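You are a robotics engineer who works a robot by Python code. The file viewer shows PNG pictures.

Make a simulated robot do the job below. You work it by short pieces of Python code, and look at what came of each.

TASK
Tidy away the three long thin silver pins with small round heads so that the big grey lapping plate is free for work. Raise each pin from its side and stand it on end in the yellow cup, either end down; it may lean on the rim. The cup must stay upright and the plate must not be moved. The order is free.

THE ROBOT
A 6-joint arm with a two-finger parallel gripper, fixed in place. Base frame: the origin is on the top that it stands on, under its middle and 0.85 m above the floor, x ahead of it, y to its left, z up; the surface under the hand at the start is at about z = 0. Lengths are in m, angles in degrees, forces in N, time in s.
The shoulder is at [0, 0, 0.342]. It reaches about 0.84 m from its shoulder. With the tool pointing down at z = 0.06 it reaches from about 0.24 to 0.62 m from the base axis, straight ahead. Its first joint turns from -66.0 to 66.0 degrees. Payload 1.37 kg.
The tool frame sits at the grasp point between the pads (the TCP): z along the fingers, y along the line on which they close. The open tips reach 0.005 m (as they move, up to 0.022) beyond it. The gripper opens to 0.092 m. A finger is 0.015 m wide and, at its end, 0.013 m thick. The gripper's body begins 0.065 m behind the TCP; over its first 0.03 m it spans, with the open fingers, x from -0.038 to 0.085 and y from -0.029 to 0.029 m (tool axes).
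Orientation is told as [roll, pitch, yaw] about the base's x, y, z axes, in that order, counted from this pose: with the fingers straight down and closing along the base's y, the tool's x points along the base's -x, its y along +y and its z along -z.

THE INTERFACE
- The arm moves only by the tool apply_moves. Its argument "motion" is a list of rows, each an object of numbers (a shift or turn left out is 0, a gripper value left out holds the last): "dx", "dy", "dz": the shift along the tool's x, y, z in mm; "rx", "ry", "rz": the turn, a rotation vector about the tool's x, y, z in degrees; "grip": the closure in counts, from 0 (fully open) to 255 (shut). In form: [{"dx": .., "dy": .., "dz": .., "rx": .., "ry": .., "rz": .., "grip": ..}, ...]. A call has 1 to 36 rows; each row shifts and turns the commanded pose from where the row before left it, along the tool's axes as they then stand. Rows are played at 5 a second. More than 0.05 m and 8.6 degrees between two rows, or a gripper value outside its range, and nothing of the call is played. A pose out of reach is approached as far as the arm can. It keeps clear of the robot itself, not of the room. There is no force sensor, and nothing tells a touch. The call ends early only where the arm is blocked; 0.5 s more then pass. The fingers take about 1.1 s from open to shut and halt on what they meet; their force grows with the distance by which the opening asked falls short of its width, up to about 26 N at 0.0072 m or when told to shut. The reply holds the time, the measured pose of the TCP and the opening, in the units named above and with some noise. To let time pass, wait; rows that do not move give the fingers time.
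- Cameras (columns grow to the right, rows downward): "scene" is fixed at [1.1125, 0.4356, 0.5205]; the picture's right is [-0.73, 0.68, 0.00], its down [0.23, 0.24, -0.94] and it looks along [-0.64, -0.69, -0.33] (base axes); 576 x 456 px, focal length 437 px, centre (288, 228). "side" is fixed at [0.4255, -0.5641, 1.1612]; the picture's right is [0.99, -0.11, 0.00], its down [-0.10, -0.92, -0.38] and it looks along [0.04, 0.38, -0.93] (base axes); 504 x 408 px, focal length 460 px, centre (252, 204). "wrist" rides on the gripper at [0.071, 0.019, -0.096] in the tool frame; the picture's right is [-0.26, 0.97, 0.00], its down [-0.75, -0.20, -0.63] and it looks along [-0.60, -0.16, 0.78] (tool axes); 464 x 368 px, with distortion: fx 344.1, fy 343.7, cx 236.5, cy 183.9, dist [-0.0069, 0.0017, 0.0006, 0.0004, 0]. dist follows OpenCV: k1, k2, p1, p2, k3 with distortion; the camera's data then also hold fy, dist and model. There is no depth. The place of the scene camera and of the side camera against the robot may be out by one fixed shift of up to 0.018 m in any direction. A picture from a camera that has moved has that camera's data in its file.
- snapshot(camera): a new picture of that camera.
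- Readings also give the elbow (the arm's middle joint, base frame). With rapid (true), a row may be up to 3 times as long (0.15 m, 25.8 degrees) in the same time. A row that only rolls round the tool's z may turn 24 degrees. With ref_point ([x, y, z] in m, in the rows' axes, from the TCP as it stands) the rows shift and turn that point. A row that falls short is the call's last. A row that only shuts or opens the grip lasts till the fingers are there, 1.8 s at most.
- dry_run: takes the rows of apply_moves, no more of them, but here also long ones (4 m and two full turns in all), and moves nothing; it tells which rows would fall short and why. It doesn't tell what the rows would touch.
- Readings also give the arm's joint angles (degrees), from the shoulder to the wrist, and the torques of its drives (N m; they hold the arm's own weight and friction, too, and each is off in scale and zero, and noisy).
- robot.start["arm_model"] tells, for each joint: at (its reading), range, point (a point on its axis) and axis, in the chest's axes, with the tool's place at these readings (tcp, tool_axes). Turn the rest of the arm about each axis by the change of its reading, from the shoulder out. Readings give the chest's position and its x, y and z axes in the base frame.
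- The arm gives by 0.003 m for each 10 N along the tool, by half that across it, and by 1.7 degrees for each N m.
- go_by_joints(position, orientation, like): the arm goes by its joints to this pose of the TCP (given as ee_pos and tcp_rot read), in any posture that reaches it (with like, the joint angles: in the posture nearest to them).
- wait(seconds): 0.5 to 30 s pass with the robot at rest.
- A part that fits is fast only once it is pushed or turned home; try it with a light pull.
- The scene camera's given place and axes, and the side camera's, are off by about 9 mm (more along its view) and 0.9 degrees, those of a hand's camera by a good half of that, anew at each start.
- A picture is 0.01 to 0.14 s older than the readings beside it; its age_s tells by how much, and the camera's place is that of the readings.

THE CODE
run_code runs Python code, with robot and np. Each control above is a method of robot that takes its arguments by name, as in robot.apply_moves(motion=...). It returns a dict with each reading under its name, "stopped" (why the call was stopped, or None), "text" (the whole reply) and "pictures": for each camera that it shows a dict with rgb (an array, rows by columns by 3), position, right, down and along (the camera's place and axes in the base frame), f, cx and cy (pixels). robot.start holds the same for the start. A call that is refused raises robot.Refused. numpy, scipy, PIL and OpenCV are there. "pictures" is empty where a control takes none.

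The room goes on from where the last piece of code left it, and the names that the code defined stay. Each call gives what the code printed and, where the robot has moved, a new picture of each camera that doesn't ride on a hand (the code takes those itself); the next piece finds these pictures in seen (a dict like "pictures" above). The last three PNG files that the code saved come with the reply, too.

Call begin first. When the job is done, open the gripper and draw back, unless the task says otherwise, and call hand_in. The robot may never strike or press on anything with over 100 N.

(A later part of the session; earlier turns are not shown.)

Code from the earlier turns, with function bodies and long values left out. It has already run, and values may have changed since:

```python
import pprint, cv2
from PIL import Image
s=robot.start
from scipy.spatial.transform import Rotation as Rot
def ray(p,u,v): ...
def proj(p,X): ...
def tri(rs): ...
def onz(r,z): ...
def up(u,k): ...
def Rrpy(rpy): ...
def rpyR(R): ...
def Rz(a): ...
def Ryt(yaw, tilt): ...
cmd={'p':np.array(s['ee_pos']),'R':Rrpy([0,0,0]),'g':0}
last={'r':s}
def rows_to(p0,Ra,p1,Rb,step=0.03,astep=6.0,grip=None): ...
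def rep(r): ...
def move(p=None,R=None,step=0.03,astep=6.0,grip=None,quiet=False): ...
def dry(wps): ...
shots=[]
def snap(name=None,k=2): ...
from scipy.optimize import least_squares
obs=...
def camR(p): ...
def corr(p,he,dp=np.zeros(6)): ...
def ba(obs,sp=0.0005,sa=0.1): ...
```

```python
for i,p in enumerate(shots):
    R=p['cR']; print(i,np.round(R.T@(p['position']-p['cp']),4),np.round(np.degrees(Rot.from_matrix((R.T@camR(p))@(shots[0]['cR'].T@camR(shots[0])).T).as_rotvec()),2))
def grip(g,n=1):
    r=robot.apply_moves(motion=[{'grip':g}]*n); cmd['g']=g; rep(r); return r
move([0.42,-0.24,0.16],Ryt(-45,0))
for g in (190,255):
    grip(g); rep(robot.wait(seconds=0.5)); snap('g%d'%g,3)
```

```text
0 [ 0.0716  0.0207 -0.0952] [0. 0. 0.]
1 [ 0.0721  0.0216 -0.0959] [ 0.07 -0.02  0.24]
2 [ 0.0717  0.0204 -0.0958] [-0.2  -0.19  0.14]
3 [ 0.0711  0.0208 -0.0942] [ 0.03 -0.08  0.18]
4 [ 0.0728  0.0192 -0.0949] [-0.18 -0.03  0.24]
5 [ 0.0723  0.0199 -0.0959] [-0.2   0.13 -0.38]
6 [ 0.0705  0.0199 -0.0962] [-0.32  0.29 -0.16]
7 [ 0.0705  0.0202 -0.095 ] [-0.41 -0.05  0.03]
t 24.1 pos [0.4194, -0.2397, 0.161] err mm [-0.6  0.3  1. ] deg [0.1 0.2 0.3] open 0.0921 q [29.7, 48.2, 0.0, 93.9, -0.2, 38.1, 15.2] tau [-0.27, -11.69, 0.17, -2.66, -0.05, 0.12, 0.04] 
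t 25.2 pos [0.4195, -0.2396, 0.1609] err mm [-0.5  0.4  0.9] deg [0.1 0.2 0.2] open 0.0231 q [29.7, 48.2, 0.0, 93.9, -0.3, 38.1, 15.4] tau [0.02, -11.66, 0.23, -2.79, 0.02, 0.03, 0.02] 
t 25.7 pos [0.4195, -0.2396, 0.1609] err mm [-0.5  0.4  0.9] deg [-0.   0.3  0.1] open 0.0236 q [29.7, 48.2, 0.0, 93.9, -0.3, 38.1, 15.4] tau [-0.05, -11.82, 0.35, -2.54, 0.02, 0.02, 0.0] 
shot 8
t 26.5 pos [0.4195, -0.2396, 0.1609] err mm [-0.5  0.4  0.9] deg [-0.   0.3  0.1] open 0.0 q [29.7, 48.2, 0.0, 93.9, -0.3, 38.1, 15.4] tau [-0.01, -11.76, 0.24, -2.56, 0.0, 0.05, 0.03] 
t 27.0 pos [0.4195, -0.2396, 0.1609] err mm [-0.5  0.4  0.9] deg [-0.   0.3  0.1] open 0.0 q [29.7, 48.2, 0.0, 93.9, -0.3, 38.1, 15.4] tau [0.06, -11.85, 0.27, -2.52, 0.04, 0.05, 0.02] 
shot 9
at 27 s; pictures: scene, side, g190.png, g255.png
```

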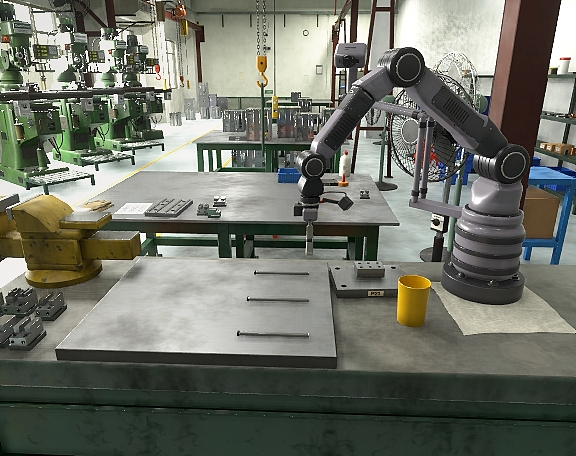

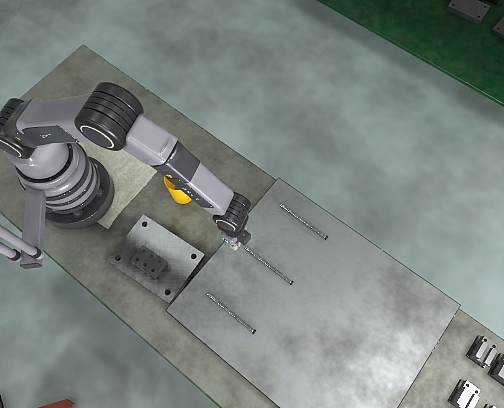

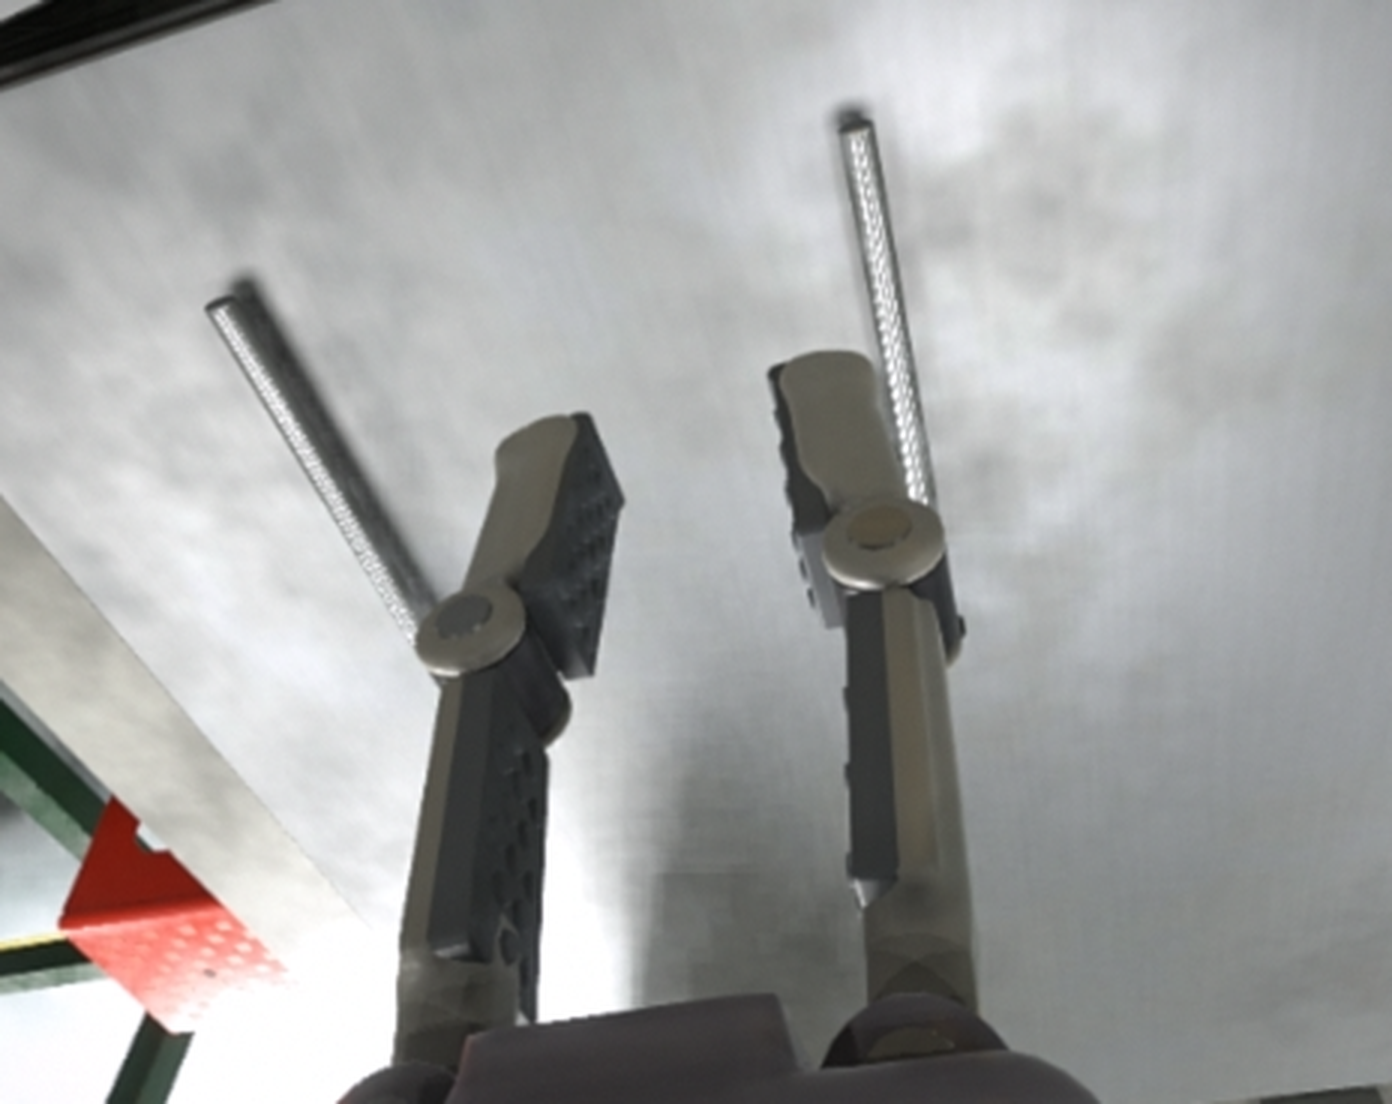

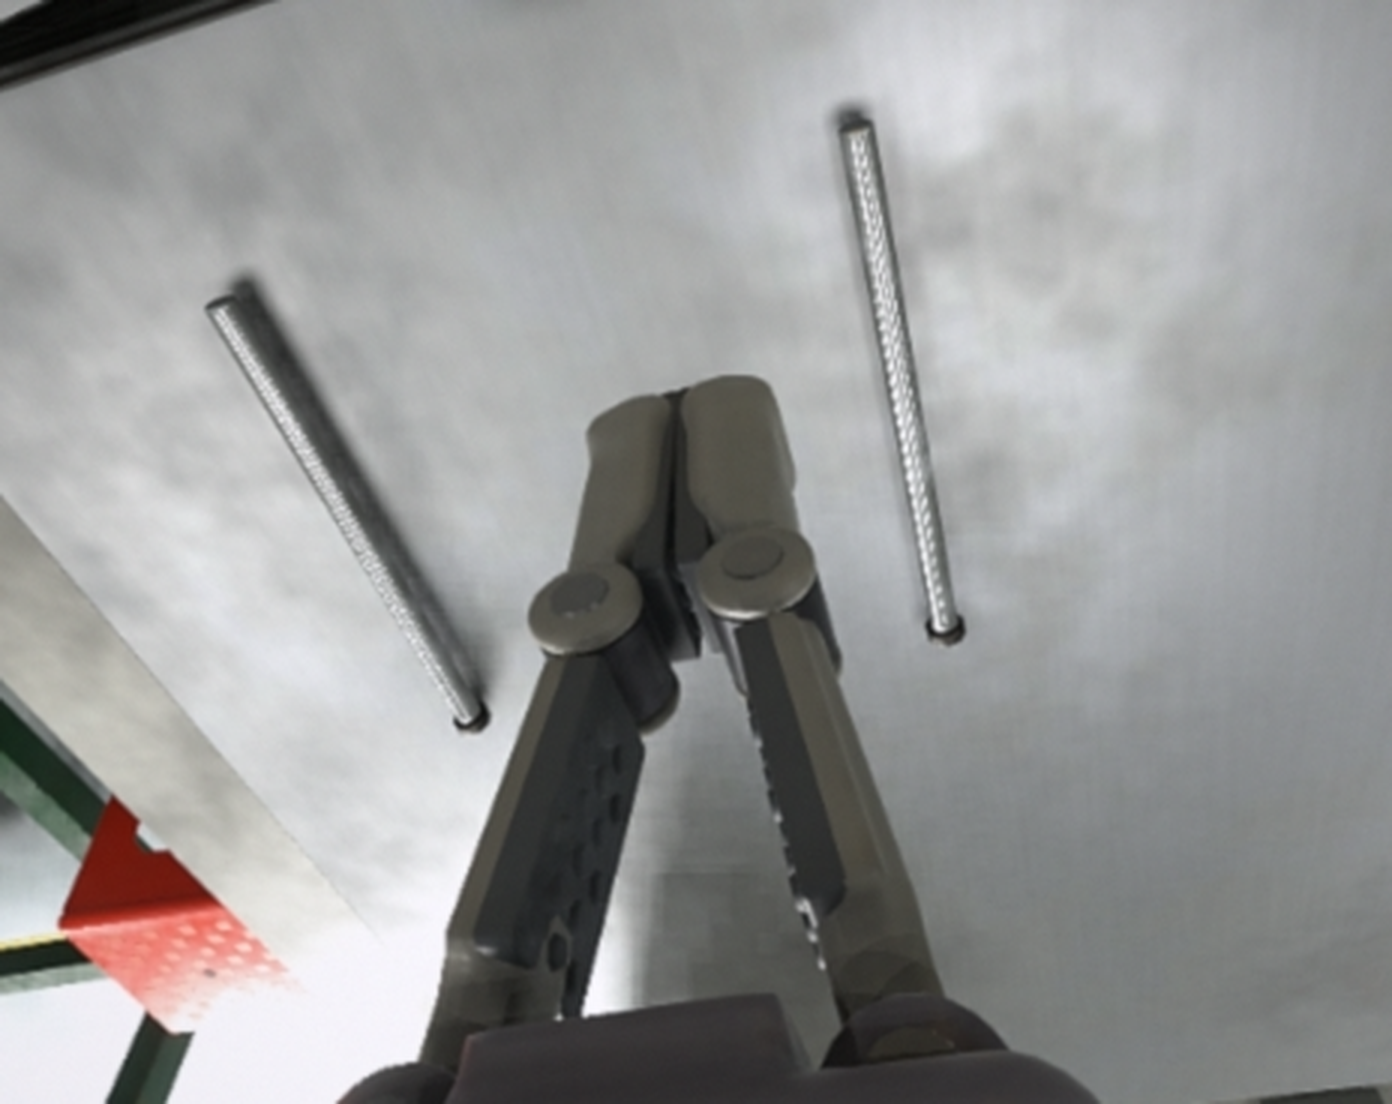

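```python
obs[9]=dict(At=(222/1.5,304/1.5),Ah=(472/1.5,716/1.5),Bt=(856/1.5,125/1.5),Bh=(945/1.5,629/1.5))
he,P=ba(obs)
# mean camera in tool frame
pc=np.mean([Rrpy(p['rpy']).T@(p['position']-p['ee']) for p in shots],0)
Mc=Rot.from_matrix([Rrpy(p['rpy']).T@camR(p) for p in shots]).mean().as_matrix()
print(pc,Mc.T)
T0=dict(shots[0]);T0['position']=pc;T0['right'],T0['down'],T0['along']=Mc.T
TC=corr(T0,he)
print(TC['position'])
def onax(r,ax,v):
    o,d=r; return o+d*(v-o[ax])/d[ax]
for nm,uv,k,x in [('open L+',(211,365),2,.0075),('open L-',(246,420),2,-.0075),('open R+',(721,247),2,.0075),('open R-',(724,318),2,-.0075),
   ('190 L+',(588,413),3,.0075),('190 L-',(624,500),3,-.0075),('190 R+',(768,372),3,.0075),('255',(678,391),3,.0075)]:
    print(nm,np.round(onax(ray(TC,up(uv[0],k),up(uv[1],k)),0,x),4))
for a,b in (('At','Ah'),('Bt','Bh')):
    d=P[b]-P[a];print(np.linalg.norm(d),np.degrees(np.arctan2(d[1],d[0])))
```

```text
he mm [1.9 0.7 0.2] deg [0.11 0.01 0.14] sd [1.  1.3 1.6] [0.18 0.16 0.18] rms 0.3503305810740691
Ah [ 0.4403 -0.4237  0.0333] [1.1 1.5 2.8]
At [ 0.3371 -0.3203  0.0336] [0.6 0.8 2.7]
Bh [ 0.5447 -0.3173  0.0359] [2.1 1.8 3.5]
Bt [ 0.4418 -0.2144  0.0342] [0.6 0.5 2.5]
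Ct [ 0.5466 -0.1088  0.0342] [1.5 1.2 3.2]
H1 [ 0.3093 -0.2201  0.0239] [0.5 0.4 2.4]
H2 [ 0.2389 -0.3038  0.024 ] [0.9 1.2 2.9]
H3 [ 0.187  -0.1181  0.0219] [1.2 0.8 3.1]
c1 [ 0.5546 -0.0259  0.0253] [4.3 1.8 6.1]
c2 [ 0.2331 -0.3483  0.0249] [1.4 3.  4.5]
s1 [ 0.1879 -0.1997  0.047 ] [1.  0.8 2.7]
s2 [ 0.2076 -0.2151  0.0484] [0.9 0.8 2.7]
s3 [ 0.2264 -0.2313  0.0476] [0.9 0.9 2.8]
s4 [ 0.1718 -0.2191  0.0486] [1.1 0.9 2.7]
s5 [ 0.1906 -0.2354  0.0479] [1.  0.9 2.8]
s6 [ 0.2099 -0.2513  0.048 ] [1.  1.  2.8]
[[-0.02  0.23  0.05  0.09 -0.01  0.  ]
 [-0.05  0.18 -0.07  0.05  0.01  0.  ]
 [-0.    0.06 -0.03  0.01  0.   -0.03]
 [-0.23 -0.06  0.12 -0.05  0.05 -0.08]
 [ 0.24 -0.26 -0.26 -0.04 -0.03  0.08]
 [-0.01  0.15  0.03  0.04  0.01 -0.01]
 [ 0.2  -0.22  0.02 -0.04 -0.05 -0.02]
 [-0.26  0.03 -0.1   0.03  0.06  0.06]
 [ 0.13 -0.1   0.25 -0.05 -0.04  0.01]]
[ 0.07143298  0.01990847 -0.0948189 ] [[-2.61978572e-01  9.65073494e-01 -6.16413008e-04]
 [-7.52711764e-01 -2.04730571e-01 -6.25707915e-01]
 [-6.03980322e-01 -1.63458084e-01  7.80057194e-01]]
[ 0.07032718  0.02157353 -0.09511067]
open L+ [ 0.0075 -0.0453  0.0039]
open L- [-0.0075 -0.0462  0.0049]
open R+ [0.0075 0.0462 0.0041]
open R- [-0.0075  0.0462  0.0048]
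190 L+ [ 0.0075 -0.0118  0.0209]
190 L- [-0.0075 -0.0119  0.0217]
190 R+ [0.0075 0.0121 0.0202]
255 [0.0075 0.0004 0.0209]
0.1460877725378067 -45.05376057504003
0.14550674368907182 -45.02476789926195
at 27 s; pictures: none, as the robot has not moved
```

```python
grip(0)
move([0.50,-0.12,0.16],Ryt(-45,-5)); snap('w10')
move([0.36,-0.06,0.22],Ryt(100,-10)); snap('w11')
move([0.33,-0.03,0.20],Ryt(30,-35)); snap('w12')
```

```text
t 28.6 pos [0.4195, -0.2396, 0.1609] err mm [-0.5  0.4  0.9] deg [-0.   0.3  0.1] open 0.0919 q [29.7, 48.2, 0.0, 93.9, -0.3, 38.1, 15.4] tau [0.05, -11.93, 0.41, -2.57, 0.0, 0.05, 0.02] 
t 30.0 pos [0.4994, -0.1195, 0.1596] err mm [-0.6  0.5 -0.4] deg [0.1 0.  0.2] open 0.0919 q [14.5, 53.7, 0.0, 81.0, 3.4, 49.5, 28.1] tau [0.43, -12.81, 0.45, -2.68, 0.14, -0.01, -0.02] 
shot 10
t 35.4 pos [0.3609, -0.0596, 0.2202] err mm [0.9 0.4 0.2] deg [-0.3 -0.1  0.1] open 0.0919 q [4.1, 27.9, 0.0, 123.7, -21.9, 27.7, -84.8] tau [0.33, -8.72, 0.4, -1.96, -0.11, 0.06, 0.05] 
shot 11
t 38.5 pos [0.33, -0.0304, 0.2004] err mm [ 0.  -0.4  0.4] deg [-0.  -0.1 -0.1] open 0.0919 q [-3.4, 41.7, 0.0, 108.6, -16.7, 62.6, -14.3] tau [-0.42, -10.2, 0.32, -1.73, -0.03, 0.38, -0.04] 
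shot 12
at 38 s; pictures: scene, side, w10.png, w11.png, w12.png
```

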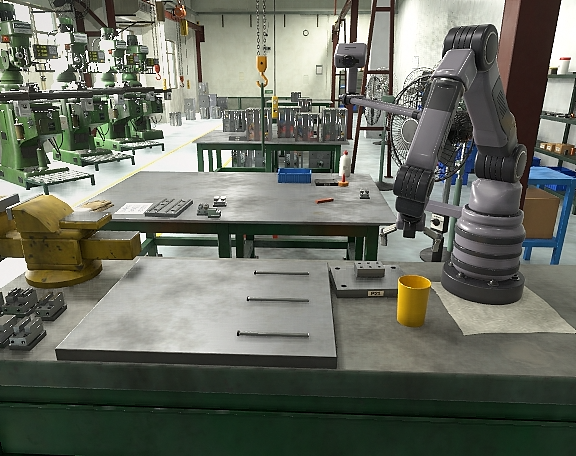

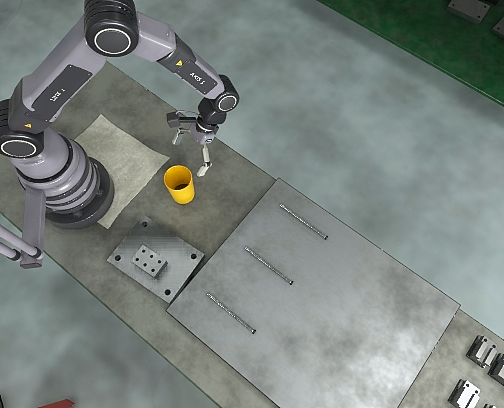

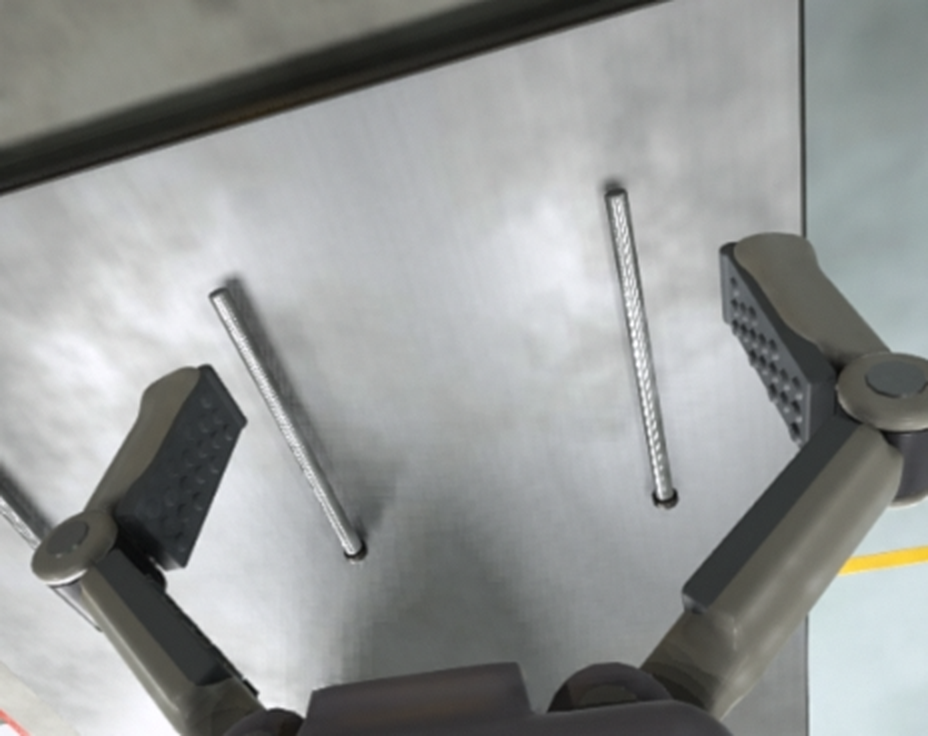

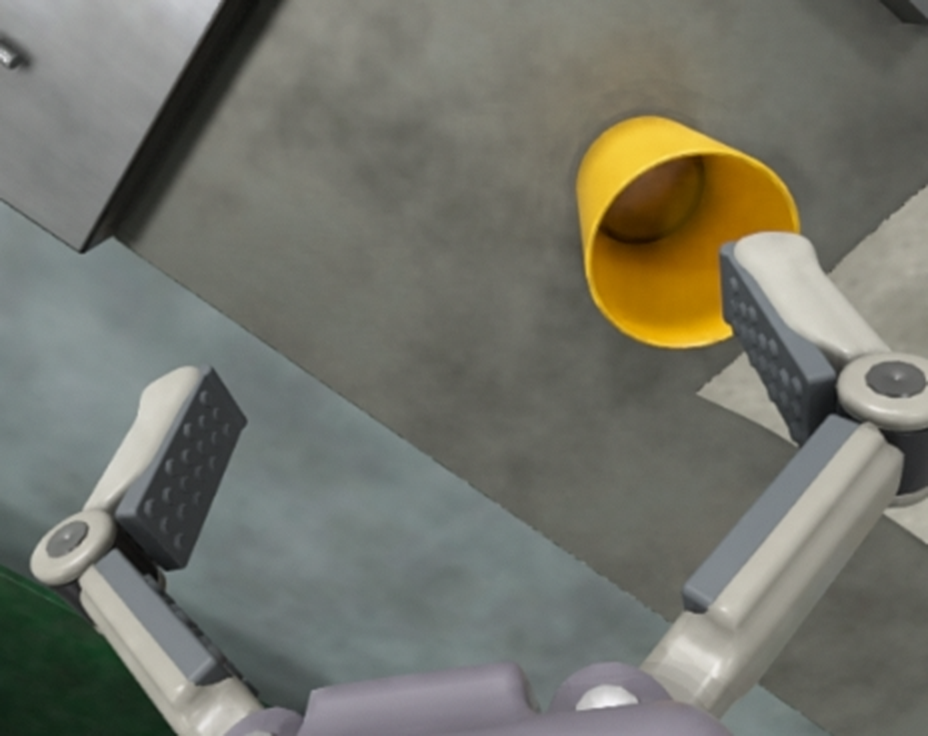

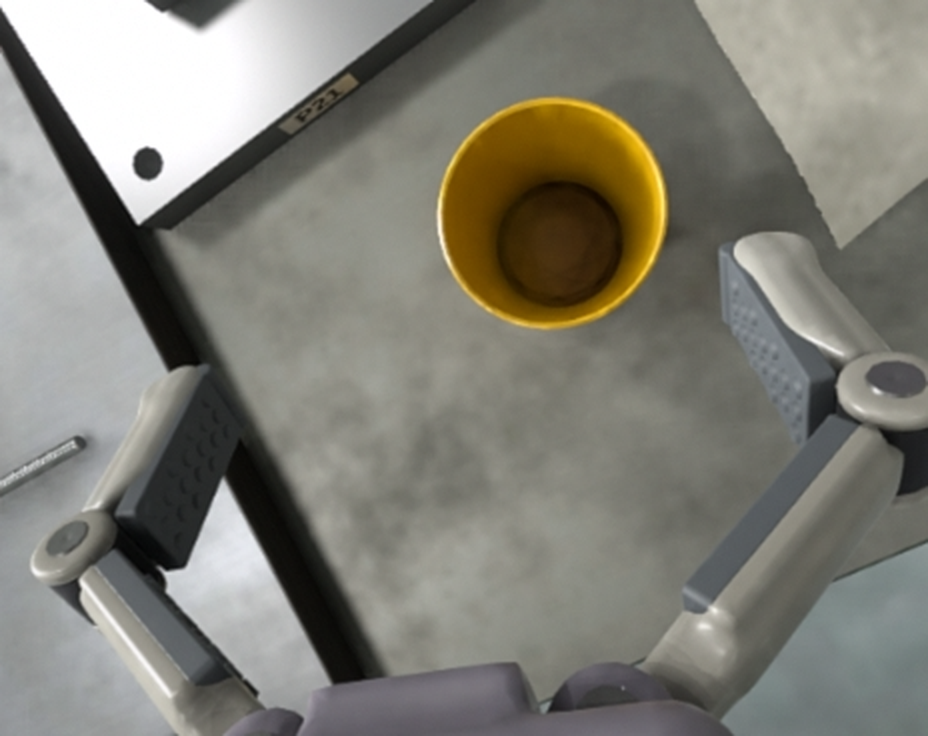

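```python
obs[10]=dict(Bt=(218,294),Bh=(355,550),Ct=(616,191),Ch=(665,497))
obs[11]=dict(Ct=(15,58),c1=(82,252))
obs[12]=dict(H1=(147,163),Bt=(83,441))
he,P=ba(obs)
TC=corr(T0,he)
rim={3:[(527,190),(629,81),(733,180),(625,291),(556,118),(700,255),(705,110),(555,259)],
11:[(690,150),(640,167),(600,212),(585,260),(610,322),(675,349),(760,163),(799,215)],
12:[(437,215),(552,97),(668,212),(552,329),(470,131),(634,294),(634,130),(470,294)],
7:[(140,87),(60,55),(20,5),(205,62),(243,5)],6:[(590,635),(620,597),(675,584)]}
flo={3:[(552,188),(608,130),(667,187),(608,245)],12:[(497,243),(560,181),(622,243),(560,306)],11:[(640,242),(704,178),(685,222),(603,232)]}
def fitc(dd,x0):
    def f(x):
        return [np.linalg.norm(onz(ray(corr(shots[i],he),up(u,2),up(v,2)),x[2])[:2]-x[:2])-x[3] for i,l in dd.items() for u,v in l]
    so=least_squares(f,x0,x_scale=0.001); print(np.round(so.x,4),np.round(np.abs(so.fun).max()*1000,1)); return so.x
cr=fitc(rim,[0.29,-0.03,0.1,0.037]);cf=fitc(flo,[0.29,-0.03,0.005,0.028])
# pin widths
def prof(p,a,b,ts):
    q=corr(p,he);g=cv2.cvtColor(p['rgb'],cv2.COLOR_RGB2GRAY).astype(np.float32)
    d=(b-a)/np.linalg.norm(b-a);out=[]
    offs=np.arange(-8,8.1,0.5)/1000
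    for t in ts:
        X=a+d*t;n=np.cross(d,X-q['position']);n/=np.linalg.norm(n)
        uv=np.array([proj(q,X+n*o) for o in offs],np.float32)
        out.append(cv2.remap(g,uv[:,:1],uv[:,1:],cv2.INTER_CUBIC).ravel())
    return offs,np.mean(out,0)
o,v=prof(shots[10],P['Ct'],P['Ch'],np.arange(0.01,0.06,0.002));print(list(zip(o*1000,v.round())))
```

```text
he mm [2.1 0.1 0.1] deg [ 0.08 -0.05  0.2 ] sd [0.9 1.2 1.3] [0.17 0.15 0.15] rms 0.38391860595774013
Ah [ 0.4402 -0.4242  0.0325] [1.  1.4 2.3]
At [ 0.3369 -0.3203  0.0327] [0.6 0.8 2.2]
Bh [ 0.5457 -0.3181  0.0335] [1.2 1.4 2.3]
Bt [ 0.4423 -0.2144  0.0324] [0.5 0.5 1.8]
Ch [ 0.6502 -0.2115  0.0345] [2.6 1.9 3.3]
Ct [ 0.5477 -0.1086  0.0327] [1.  0.7 2.1]
H1 [ 0.3092 -0.22    0.023 ] [0.4 0.4 1.7]
H2 [ 0.2385 -0.3039  0.0231] [0.8 1.1 2.4]
H3 [ 0.1867 -0.1175  0.0211] [1.1 0.6 2.7]
c1 [ 0.555  -0.0252  0.0248] [3.6 1.6 5.3]
c2 [ 0.2326 -0.3485  0.024 ] [1.3 3.  4.2]
s1 [ 0.1874 -0.1994  0.0462] [0.9 0.7 2.3]
s2 [ 0.2072 -0.2149  0.0476] [0.8 0.8 2.3]
s3 [ 0.226  -0.2312  0.0467] [0.7 0.8 2.3]
s4 [ 0.1714 -0.2188  0.0478] [1.  0.8 2.3]
s5 [ 0.1902 -0.2351  0.0471] [0.9 0.9 2.3]
s6 [ 0.2095 -0.2512  0.0472] [0.8 1.  2.4]
[[-0.07  0.22  0.06  0.09  0.01  0.01]
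 [-0.08  0.13 -0.05  0.03  0.02 -0.  ]
 [ 0.04  0.02 -0.13  0.01  0.01 -0.02]
 [-0.16  0.1   0.1  -0.01  0.03 -0.05]
 [ 0.38 -0.26 -0.24 -0.04 -0.06  0.1 ]
 [ 0.03  0.19 -0.02  0.05  0.   -0.01]
 [ 0.26 -0.23  0.02 -0.04 -0.06 -0.03]
 [-0.31  0.08 -0.11  0.04  0.07  0.06]
 [ 0.17 -0.14  0.22 -0.05 -0.04  0.02]
 [-0.14 -0.01  0.11 -0.03  0.   -0.02]
 [-0.04 -0.03 -0.07 -0.01  0.02 -0.  ]
 [-0.07 -0.07  0.12 -0.03 -0.01 -0.04]]
[ 0.291  -0.03    0.0991  0.0357] 1.4
[ 0.2907 -0.0298  0.0007  0.0279] 0.6
[(np.float64(-8.0), np.float32(212.0)), (np.float64(-7.5), np.float32(212.0)), (np.float64(-7.0), np.float32(209.0)), (np.float64(-6.5), np.float32(202.0)), (np.float64(-6.0), np.float32(193.0)), (np.float64(-5.5), np.float32(188.0)), (np.float64(-5.0), np.float32(185.0)), (np.float64(-4.5), np.float32(179.0)), (np.float64(-4.0), np.float32(155.0)), (np.float64(-3.5), np.float32(124.0)), (np.float64(-3.0), np.float32(121.0)), (np.float64(-2.5), np.float32(155.0)), (np.float64(-2.0), np.float32(190.0)), (np.float64(-1.5), np.float32(210.0)), (np.float64(-1.0), np.float32(209.0)), (np.float64(-0.5), np.float32(195.0)), (np.float64(0.0), np.float32(202.0)), (np.float64(0.5), np.float32(212.0)), (np.float64(1.0), np.float32(203.0)), (np.float64(1.5), np.float32(193.0)), (np.float64(2.0), np.float32(171.0)), (np.float64(2.5), np.float32(129.0)), (np.float64(3.0), np.float32(107.0)), (np.float64(3.5), np.float32(121.0)), (np.float64(4.0), np.float32(164.0)), (np.float64(4.5), np.float32(194.0)), (np.float64(5.0), np.float32(199.0)), (np.float64(5.5), np.float32(197.0)), (np.float64(6.0), np.float32(196.0)), (np.float64(6.5), np.float32(196.0)), (np.float64(7.0), np.float32(196.0)), (np.float64(7.5), np.float32(196.0)), (np.float64(8.0), np.float32(196.0))]
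at 38 s; pictures: none, as the robot has not moved
```

```python
CUP=np.array([0.291,-0.030,0.0])
move([0.40,-0.15,0.22],Ryt(-45,0))
for yaw in (-90,-60,-30,0,30,60,90):
  for tilt in (-60,-75):
    R=Ryt(yaw,tilt); u=-np.array([np.cos(np.radians(yaw)),np.sin(np.radians(yaw)),0])
    pt=CUP+u*0.015+[0,0,0.13]
    print(yaw,tilt,end=': ')
    dry([([0.40,-0.15,0.26],Ryt(-45,tilt)),(pt+[0,0,0.13],R),(pt,R)])
for n in 'ABC':
    d=P[n+'h']-P[n+'t'];d/=np.linalg.norm(d)
    dry([(P[n+'t']+d*0.016+[0,0,0.02],Ryt(-45,3))])
```

```text
t 41.8 pos [0.3996, -0.1498, 0.2211] err mm [-0.4  0.2  1.1] deg [-0.1 -0.2  0. ] open 0.0919 q [20.6, 34.8, 0.0, 107.6, 0.0, 37.4, 24.4] tau [-0.18, -10.34, 0.2, -2.48, 0.01, 0.07, 0.03] 
-90 -60: 6 every row is in reach
-90 -75: 7 would fall short: row 4, 5 (row 4: joint 5 at its end (1 is at the shoulder); short by 0.008 m and 13.0 degrees; another posture of the arm reaches the last pose)
-60 -60: 6 every row is in reach
-60 -75: 7 would fall short: row 4, 5 (row 4: joint 5 at its end (1 is at the shoulder); short by 0.008 m and 13.0 degrees; another posture of the arm reaches the last pose)
-30 -60: 6 every row is in reach
-30 -75: 7 would fall short: row 4, 5 (row 4: joint 5 at its end (1 is at the shoulder); short by 0.008 m and 13.0 degrees; another posture of the arm reaches the last pose)
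0 -60: 6 every row is in reach
0 -75: 7 would fall short: row 4, 5 (row 4: joint 5 at its end (1 is at the shoulder); short by 0.008 m and 13.0 degrees; another posture of the arm reaches the last pose)
30 -60: 8 every row is in reach
30 -75: 9 would fall short: row 4, 5, 6, 7 (row 4: joint 5 at its end (1 is at the shoulder); short by 0.008 m and 13.0 degrees; another posture of the arm reaches the last pose)
60 -60: 9 every row is in reach
60 -75: 10 would fall short: row 4, 5, 6, 7 (row 4: joint 5 at its end (1 is at the shoulder); short by 0.008 m and 13.0 degrees; another posture of the arm reaches the last pose)
90 -60: 10 every row is in reach
90 -75: 11 would fall short: row 4, 5, 6, 7, 8 (row 4: joint 5 at its end (1 is at the shoulder); short by 0.008 m and 13.0 degrees; another posture of the arm reaches the last pose)
2 every row is in reach
2 every row is in reach
2 every row is in reach
at 42 s; pictures: scene, side
```

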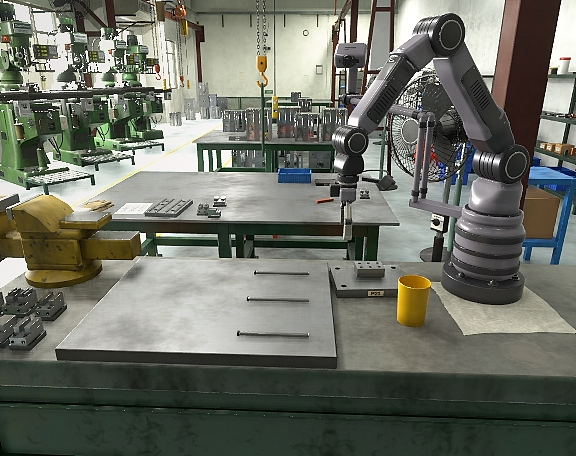

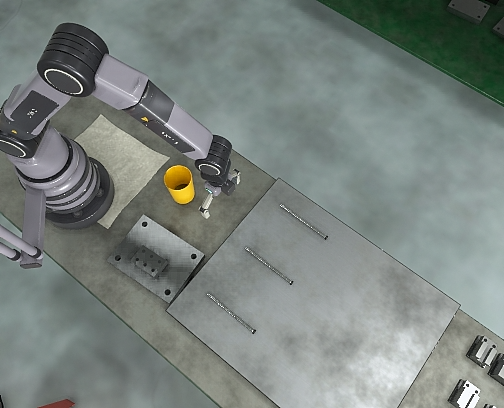

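```python
am=s['arm_model'];CH=np.array([0,0,0.342])
def fk(q,pts=False):
    R=np.eye(3);t=np.zeros(3);out=[]
    for j in range(7):
        a=np.array(am['axis'][j]);pt=np.array(am['point'][j]); out.append(R@pt+t+CH)
        if np.linalg.norm(a)<.5: continue
        Rj=Rot.from_rotvec(a/np.linalg.norm(a)*np.radians(q[j]-am['at'][j])).as_matrix()
        t=t+R@(pt-Rj@pt);R=R@Rj
    r=(R@np.array(am['tcp'])+t+CH,R@np.array(am['tool_axes']).T)
    return r+(np.array(out),) if pts else r
def ik(p,R,q0=(15,45,0,95,0,80,0)):
    idx=[0,1,3,4,5,6]
    def f(x):
        q=np.zeros(7);q[idx]=x;pp,RR=fk(q)
        return np.r_[(pp-p)*5,Rot.from_matrix(RR@R.T).as_rotvec()]
    so=least_squares(f,np.array(q0,float)[idx]);q=np.zeros(7);q[idx]=so.x
    return np.round(q,0),round(so.cost,6)
print(fk(last['r']['joint angles'])[0],last['r']['ee_pos'])
for yaw in (-75,-45,0,45,75):
  for tilt in (-60,-70,-80):
    R=Ryt(yaw,tilt); u=-np.array([np.cos(np.radians(yaw)),np.sin(np.radians(yaw)),0])
    print(yaw,tilt,[ik(CUP+u*0.0+[0,0,z],R) for z in (0.13,0.25)])
dB=np.array([1,-1,0])/2**.5; nB=np.array([1,1,0])/2**.5
G=P['Bt']+dB*0.016
for k,o in enumerate((-0.05,0.03)):
    move(G+nB*o+[0,0,0.045],Ryt(-45,0)); robot.wait(seconds=0.5); snap('c%d'%k,2)
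```

```text
[ 0.3989763  -0.14987939  0.22034371] [0.3996, -0.1498, 0.2211]
-75 -60 [(array([ 30.,  59.,   0., 115.,  43.,  65.,   5.]), np.float64(0.0)), (array([ 30.,  40.,   0., 118.,  39.,  76.,  16.]), np.float64(0.0))]
-75 -70 [(array([ 31.,  64.,   0., 110.,  42.,  75.,   4.]), np.float64(0.0)), (array([ 31.,  45.,   0., 116.,  41.,  84.,  13.]), np.float64(0.0))]
-75 -80 [(array([ 32.,  69.,   0., 106.,  42.,  84.,   4.]), np.float64(0.0)), (array([ 32.,  51.,   0., 114.,  42.,  92.,  11.]), np.float64(0.0))]
-45 -60 [(array([ 20.,  61.,   0., 103.,  22.,  75.,   7.]), np.float64(0.0)), (array([ 20.,  44.,   0., 107.,  22.,  87.,  12.]), np.float64(0.0))]
-45 -70 [(array([21., 66.,  0., 97., 23., 85.,  7.]), np.float64(0.0)), (array([ 21.,  49.,   0., 103.,  23.,  95.,  11.]), np.float64(0.0))]
-45 -80 [(array([21., 72.,  0., 92., 24., 95.,  6.]), np.float64(0.0)), (array([ 21.,  54.,   0., 100.,  24., 103.,  10.]), np.float64(0.0))]
0 -60 [(array([ 4., 63.,  0., 97., -3., 81., -1.]), np.float64(0.0)), (array([  4.,  47.,   0., 100.,  -3.,  93.,  -2.]), np.float64(0.0))]
0 -70 [(array([ 4., 68.,  0., 91., -3., 91., -1.]), np.float64(0.0)), (array([  4.,  52.,   0.,  97.,  -3., 102.,  -2.]), np.float64(0.0))]
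0 -80 [(array([  4.,  73.,   0.,  85.,  -4., 101.,  -1.]), np.float64(0.0)), (array([  4.,  57.,   0.,  93.,  -4., 110.,  -2.]), np.float64(0.0))]
45 -60 [(array([-12.,  60.,   0., 107., -30.,  71.,  -7.]), np.float64(0.0)), (array([-12.,  43.,   0., 111., -28.,  83., -14.]), np.float64(0.0))]
45 -70 [(array([-13.,  65.,   0., 102., -30.,  81.,  -7.]), np.float64(0.0)), (array([-13.,  48.,   0., 107., -30.,  91., -13.]), np.float64(0.0))]
45 -80 [(array([-14.,  71.,   0.,  97., -31.,  91.,  -6.]), np.float64(0.0)), (array([-14.,  53.,   0., 105., -31.,  99., -11.]), np.float64(0.0))]
75 -60 [(array([-22.,  58.,   0., 120., -53.,  61.,  -2.]), np.float64(0.0)), (array([-22.,  38.,   0., 124., -47.,  71., -15.]), np.float64(0.0))]
75 -70 [(array([-23.,  63.,   0., 116., -51.,  71.,  -1.]), np.float64(0.0)), (array([-23.,  43.,   0., 122., -49.,  79., -12.]), np.float64(0.0))]
75 -80 [(array([-24.,  68.,   0., 112., -51.,  80.,   0.]), np.float64(0.0)), (array([-24.,  49.,   0., 120., -50.,  87.,  -8.]), np.float64(0.0))]
t 43.6 pos [0.4164, -0.2618, 0.0774] err mm [-1.9 -0.7  0. ] deg [-0.1 -0.1  0.1] open 0.0919 q [32.1, 59.2, 0.0, 90.5, 0.1, 30.1, 12.7] tau [0.07, -13.19, 0.19, -1.94, -0.09, -0.06, 0.04] 
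shot 13
t 45.2 pos [0.4739, -0.2037, 0.0777] err mm [-0.9  0.8  0.3] deg [-0.1 -0.   0.1] open 0.0919 q [23.2, 61.6, 0.0, 83.4, -0.1, 34.8, 21.8] tau [0.01, -13.47, 0.18, -2.14, 0.1, -0.06, 0.01] 
shot 14
at 46 s; pictures: scene, side, c0.png, c1.png
```

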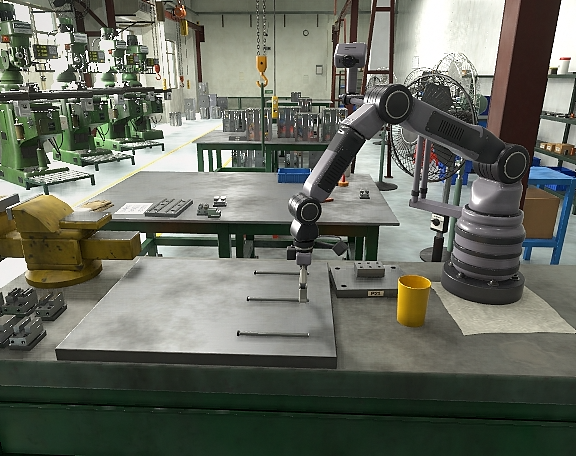

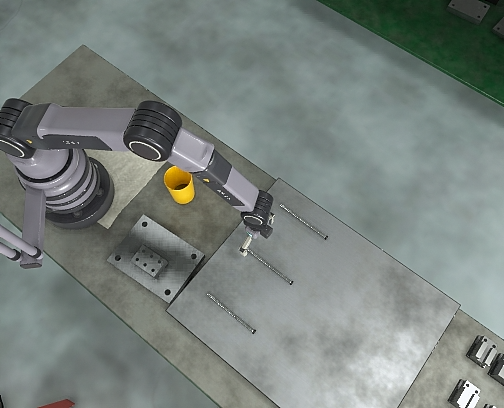

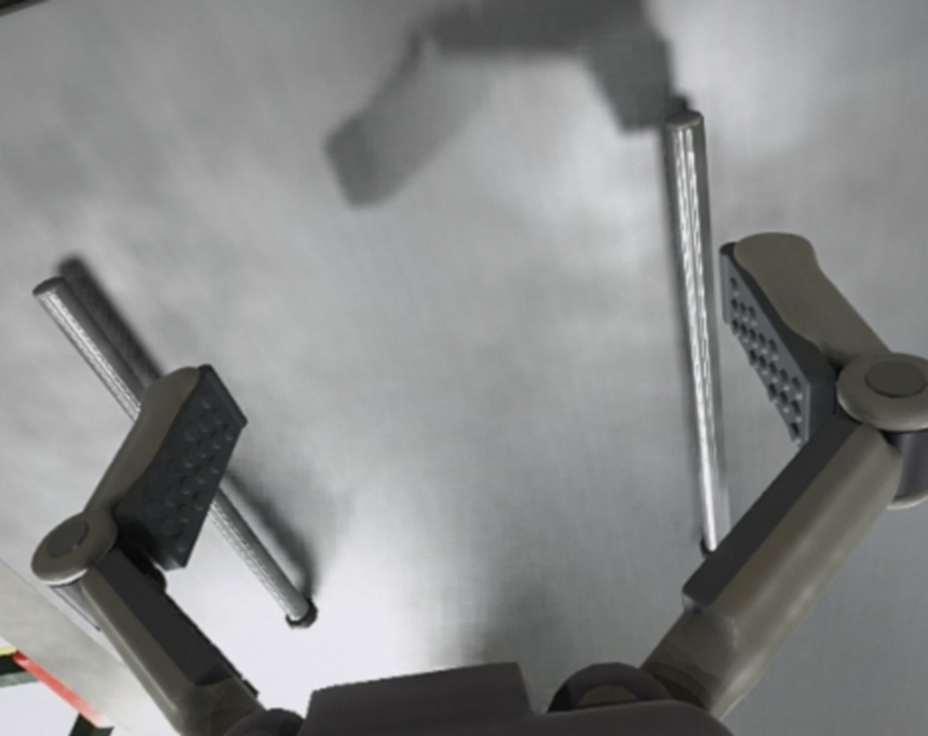

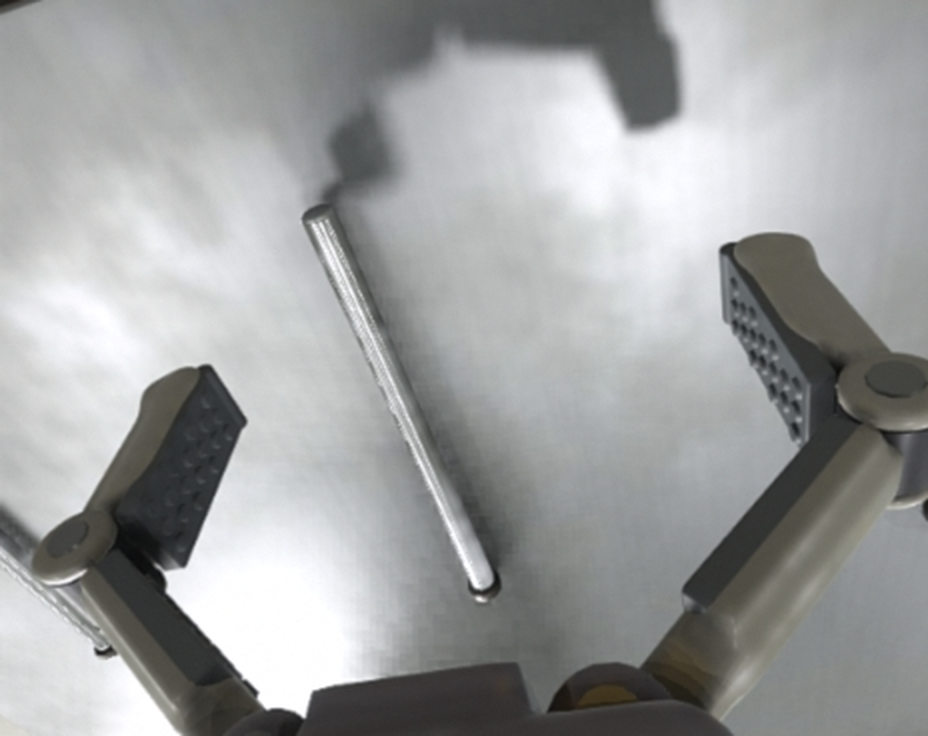

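```python
obs[13]=dict(At=(49,287),Ah=(301,612),Bt=(685,119))
obs[14]=dict(Bt=(318,213),Bh=(484,586))
he,P=ba(obs);TC=corr(T0,he)
def crop(p,c,h=24,k=10):
    u,v=int(round(c[0])),int(round(c[1]))
    im=Image.fromarray(p['rgb']).crop((u-h,v-h,u+h,v+h)).resize((2*h*k,2*h*k),Image.BICUBIC)
    return np.array(im),np.array([u-h,v-h])
def circ(X,d,r):
    a=np.cross(d,[0.1,0.2,1]);a/=np.linalg.norm(a);b=np.cross(d,a)
    return [X+r*(a*np.cos(t)+b*np.sin(t)) for t in np.linspace(0,2*np.pi,24)]
tiles=[]
for i,n,r_ in ((13,'At',.004),(13,'Bt',.004),(14,'Bt',.004),(14,'Bh',.006)):
    q=corr(shots[i],he);im,o=crop(shots[i],proj(q,P[n]),18,10);im=im.copy()
    for X in circ(P[n],dB,r_):
        uv=(proj(q,X)-o+0.5)*10-0.5;cv2.circle(im,(int(uv[0]),int(uv[1])),1,(255,0,0),-1)
    tiles.append(im)
Image.fromarray(np.hstack(tiles)).save('t.png')
```

```text
he mm [ 1.8  0.2 -0.2] deg [0.07 0.01 0.21] sd [0.7 1.2 1.2] [0.14 0.12 0.14] rms 0.37880338141594094
Ah [ 0.4405 -0.4247  0.0319] [0.9 1.3 1.9]
At [ 0.3369 -0.3205  0.0327] [0.5 0.7 1.8]
Bh [ 0.5459 -0.3182  0.0336] [1.1 1.3 1.9]
Bt [ 0.4425 -0.2144  0.0326] [0.4 0.4 1.6]
Ch [ 0.6503 -0.2115  0.0349] [2.6 1.8 3.2]
Ct [ 0.5478 -0.1085  0.0329] [1.  0.7 2.1]
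H1 [ 0.3092 -0.22    0.0232] [0.4 0.4 1.6]
H2 [ 0.2385 -0.304   0.023 ] [0.8 1.1 2.3]
H3 [ 0.1867 -0.1175  0.0211] [1.1 0.6 2.7]
c1 [ 0.5549 -0.0252  0.0253] [3.6 1.6 5.2]
c2 [ 0.2326 -0.3486  0.024 ] [1.3 3.  4.2]
s1 [ 0.1874 -0.1994  0.0463] [0.9 0.7 2.2]
s2 [ 0.2071 -0.2149  0.0477] [0.8 0.8 2.3]
s3 [ 0.2259 -0.2312  0.0468] [0.7 0.8 2.3]
s4 [ 0.1713 -0.2188  0.0479] [1.  0.8 2.2]
s5 [ 0.1901 -0.2351  0.0472] [0.9 0.9 2.3]
s6 [ 0.2094 -0.2512  0.0473] [0.8 1.  2.3]
[[-0.08  0.18  0.06  0.08  0.01  0.  ]
 [-0.06  0.11 -0.06  0.03  0.02 -0.  ]
 [ 0.05  0.04 -0.16  0.02  0.01 -0.02]
 [-0.17  0.12  0.09 -0.    0.04 -0.06]
 [ 0.41 -0.26 -0.27 -0.03 -0.06  0.11]
 [ 0.02  0.19 -0.02  0.05  0.01 -0.02]
 [ 0.27 -0.23  0.02 -0.04 -0.06 -0.03]
 [-0.28  0.07 -0.14  0.05  0.06  0.07]
 [ 0.27 -0.14  0.2  -0.05 -0.05  0.03]
 [-0.06  0.01  0.1  -0.03 -0.01 -0.01]
 [-0.03 -0.02 -0.06 -0.01  0.02 -0.  ]
 [-0.08 -0.06  0.13 -0.03 -0.01 -0.04]
 [-0.01 -0.15  0.16 -0.04 -0.01 -0.  ]
 [-0.25  0.13 -0.05  0.01  0.02 -0.01]]
at 46 s; pictures: t.png
```

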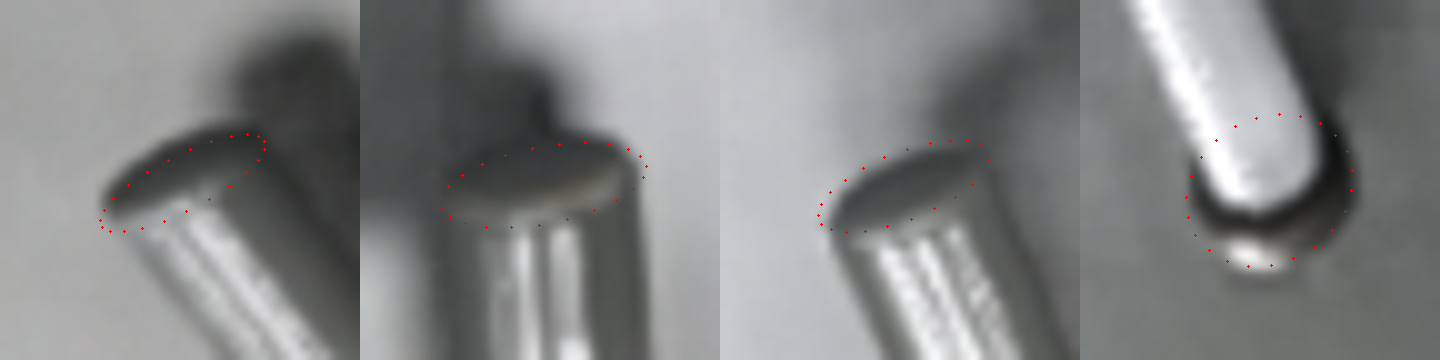

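```python
TH=5.0
Rg=Ryt(-45,TH)
def grasp_pose(G,zlow,R=Rg):
    # TCP so that the pad's centre line passes through G and the lowest tip corner is at height zlow
    z=R[:,2];x=R[:,0]
    # tcp = G - z*zt ; corner = tcp+z*0.0217+x*0.0075
    zt=0.0217-(zlow-G[2]-x[2]*0.0075)/z[2]
    return G-z*zt
G=P['Bt']+dB*0.018
move(grasp_pose(G,0.062),Rg); grip(190)
move(grasp_pose(G,0.042),Rg,step=0.01); rep(robot.wait(seconds=0.5)); snap('d0',2)
for zl in (0.036,0.033,0.031,0.030):
    move(grasp_pose(G,zl),Rg,step=0.003)
p=snap('d1',3)
```

```text
t 46.4 pos [0.4511, -0.2247, 0.0856] err mm [-0.9 -0.7  1.3] deg [-0.1 -0.1  0. ] open 0.0919 q [25.7, 57.9, 0.0, 91.9, -4.0, 25.4, 22.6] tau [-0.23, -12.74, 0.27, -2.37, -0.08, 0.01, 0.08] 
t 47.6 pos [0.4512, -0.2234, 0.0849] err mm [-0.8  0.6  0.6] deg [-0.1 -0.1  0. ] open 0.0241 q [25.7, 58.0, 0.0, 91.9, -4.0, 25.3, 22.7] tau [-0.18, -12.73, 0.22, -2.3, 0.04, -0.08, 0.03] 
t 48.6 pos [0.454, -0.2265, 0.0651] err mm [ 0.8 -1.3  0.8] deg [-0.1 -0.1  0. ] open 0.0241 q [25.8, 60.8, 0.0, 90.4, -4.2, 24.0, 22.8] tau [0.02, -12.33, 0.15, -1.97, -0.03, -0.13, 0.07] 
t 49.1 pos [0.4539, -0.2263, 0.065] err mm [ 0.7 -1.1  0.7] deg [-0.1 -0.1  0. ] open 0.0241 q [25.8, 60.8, 0.0, 90.5, -4.2, 23.9, 22.9] tau [0.06, -12.99, 0.2, -2.14, 0.02, -0.05, 0.02] 
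shot 15
t 50.2 pos [0.4542, -0.2258, 0.0594] err mm [ 0.6 -0.2  1.1] deg [-0.1 -0.1  0. ] open 0.0241 q [25.8, 61.7, 0.0, 90.0, -4.3, 23.6, 22.9] tau [0.05, -12.55, 0.4, -2.33, -0.03, -0.13, 0.06] 
t 50.8 pos [0.4536, -0.2265, 0.0556] err mm [-0.2 -0.7  0.3] deg [-0.1 -0.1  0. ] open 0.0241 q [25.8, 62.1, 0.0, 89.8, -4.3, 23.3, 22.9] tau [0.2, -12.69, 0.5, -2.36, -0.02, -0.06, 0.01] 
t 51.3 pos [0.4539, -0.2262, 0.0537] err mm [-0.  -0.3  0.4] deg [-0.1 -0.1  0. ] open 0.0241 q [25.8, 62.4, 0.0, 89.7, -4.3, 23.2, 23.0] tau [0.1, -12.6, 0.19, -2.43, -0.04, -0.09, 0.05] 
t 51.8 pos [0.4536, -0.226, 0.0522] err mm [-0.4 -0.1 -0.1] deg [-0.1 -0.1  0. ] open 0.0241 q [25.8, 62.5, 0.0, 89.6, -4.3, 23.1, 23.0] tau [-0.02, -12.79, 0.21, -2.32, -0.03, -0.09, 0.05] 
shot 16
at 52 s; pictures: scene, side, d0.png, d1.png
```

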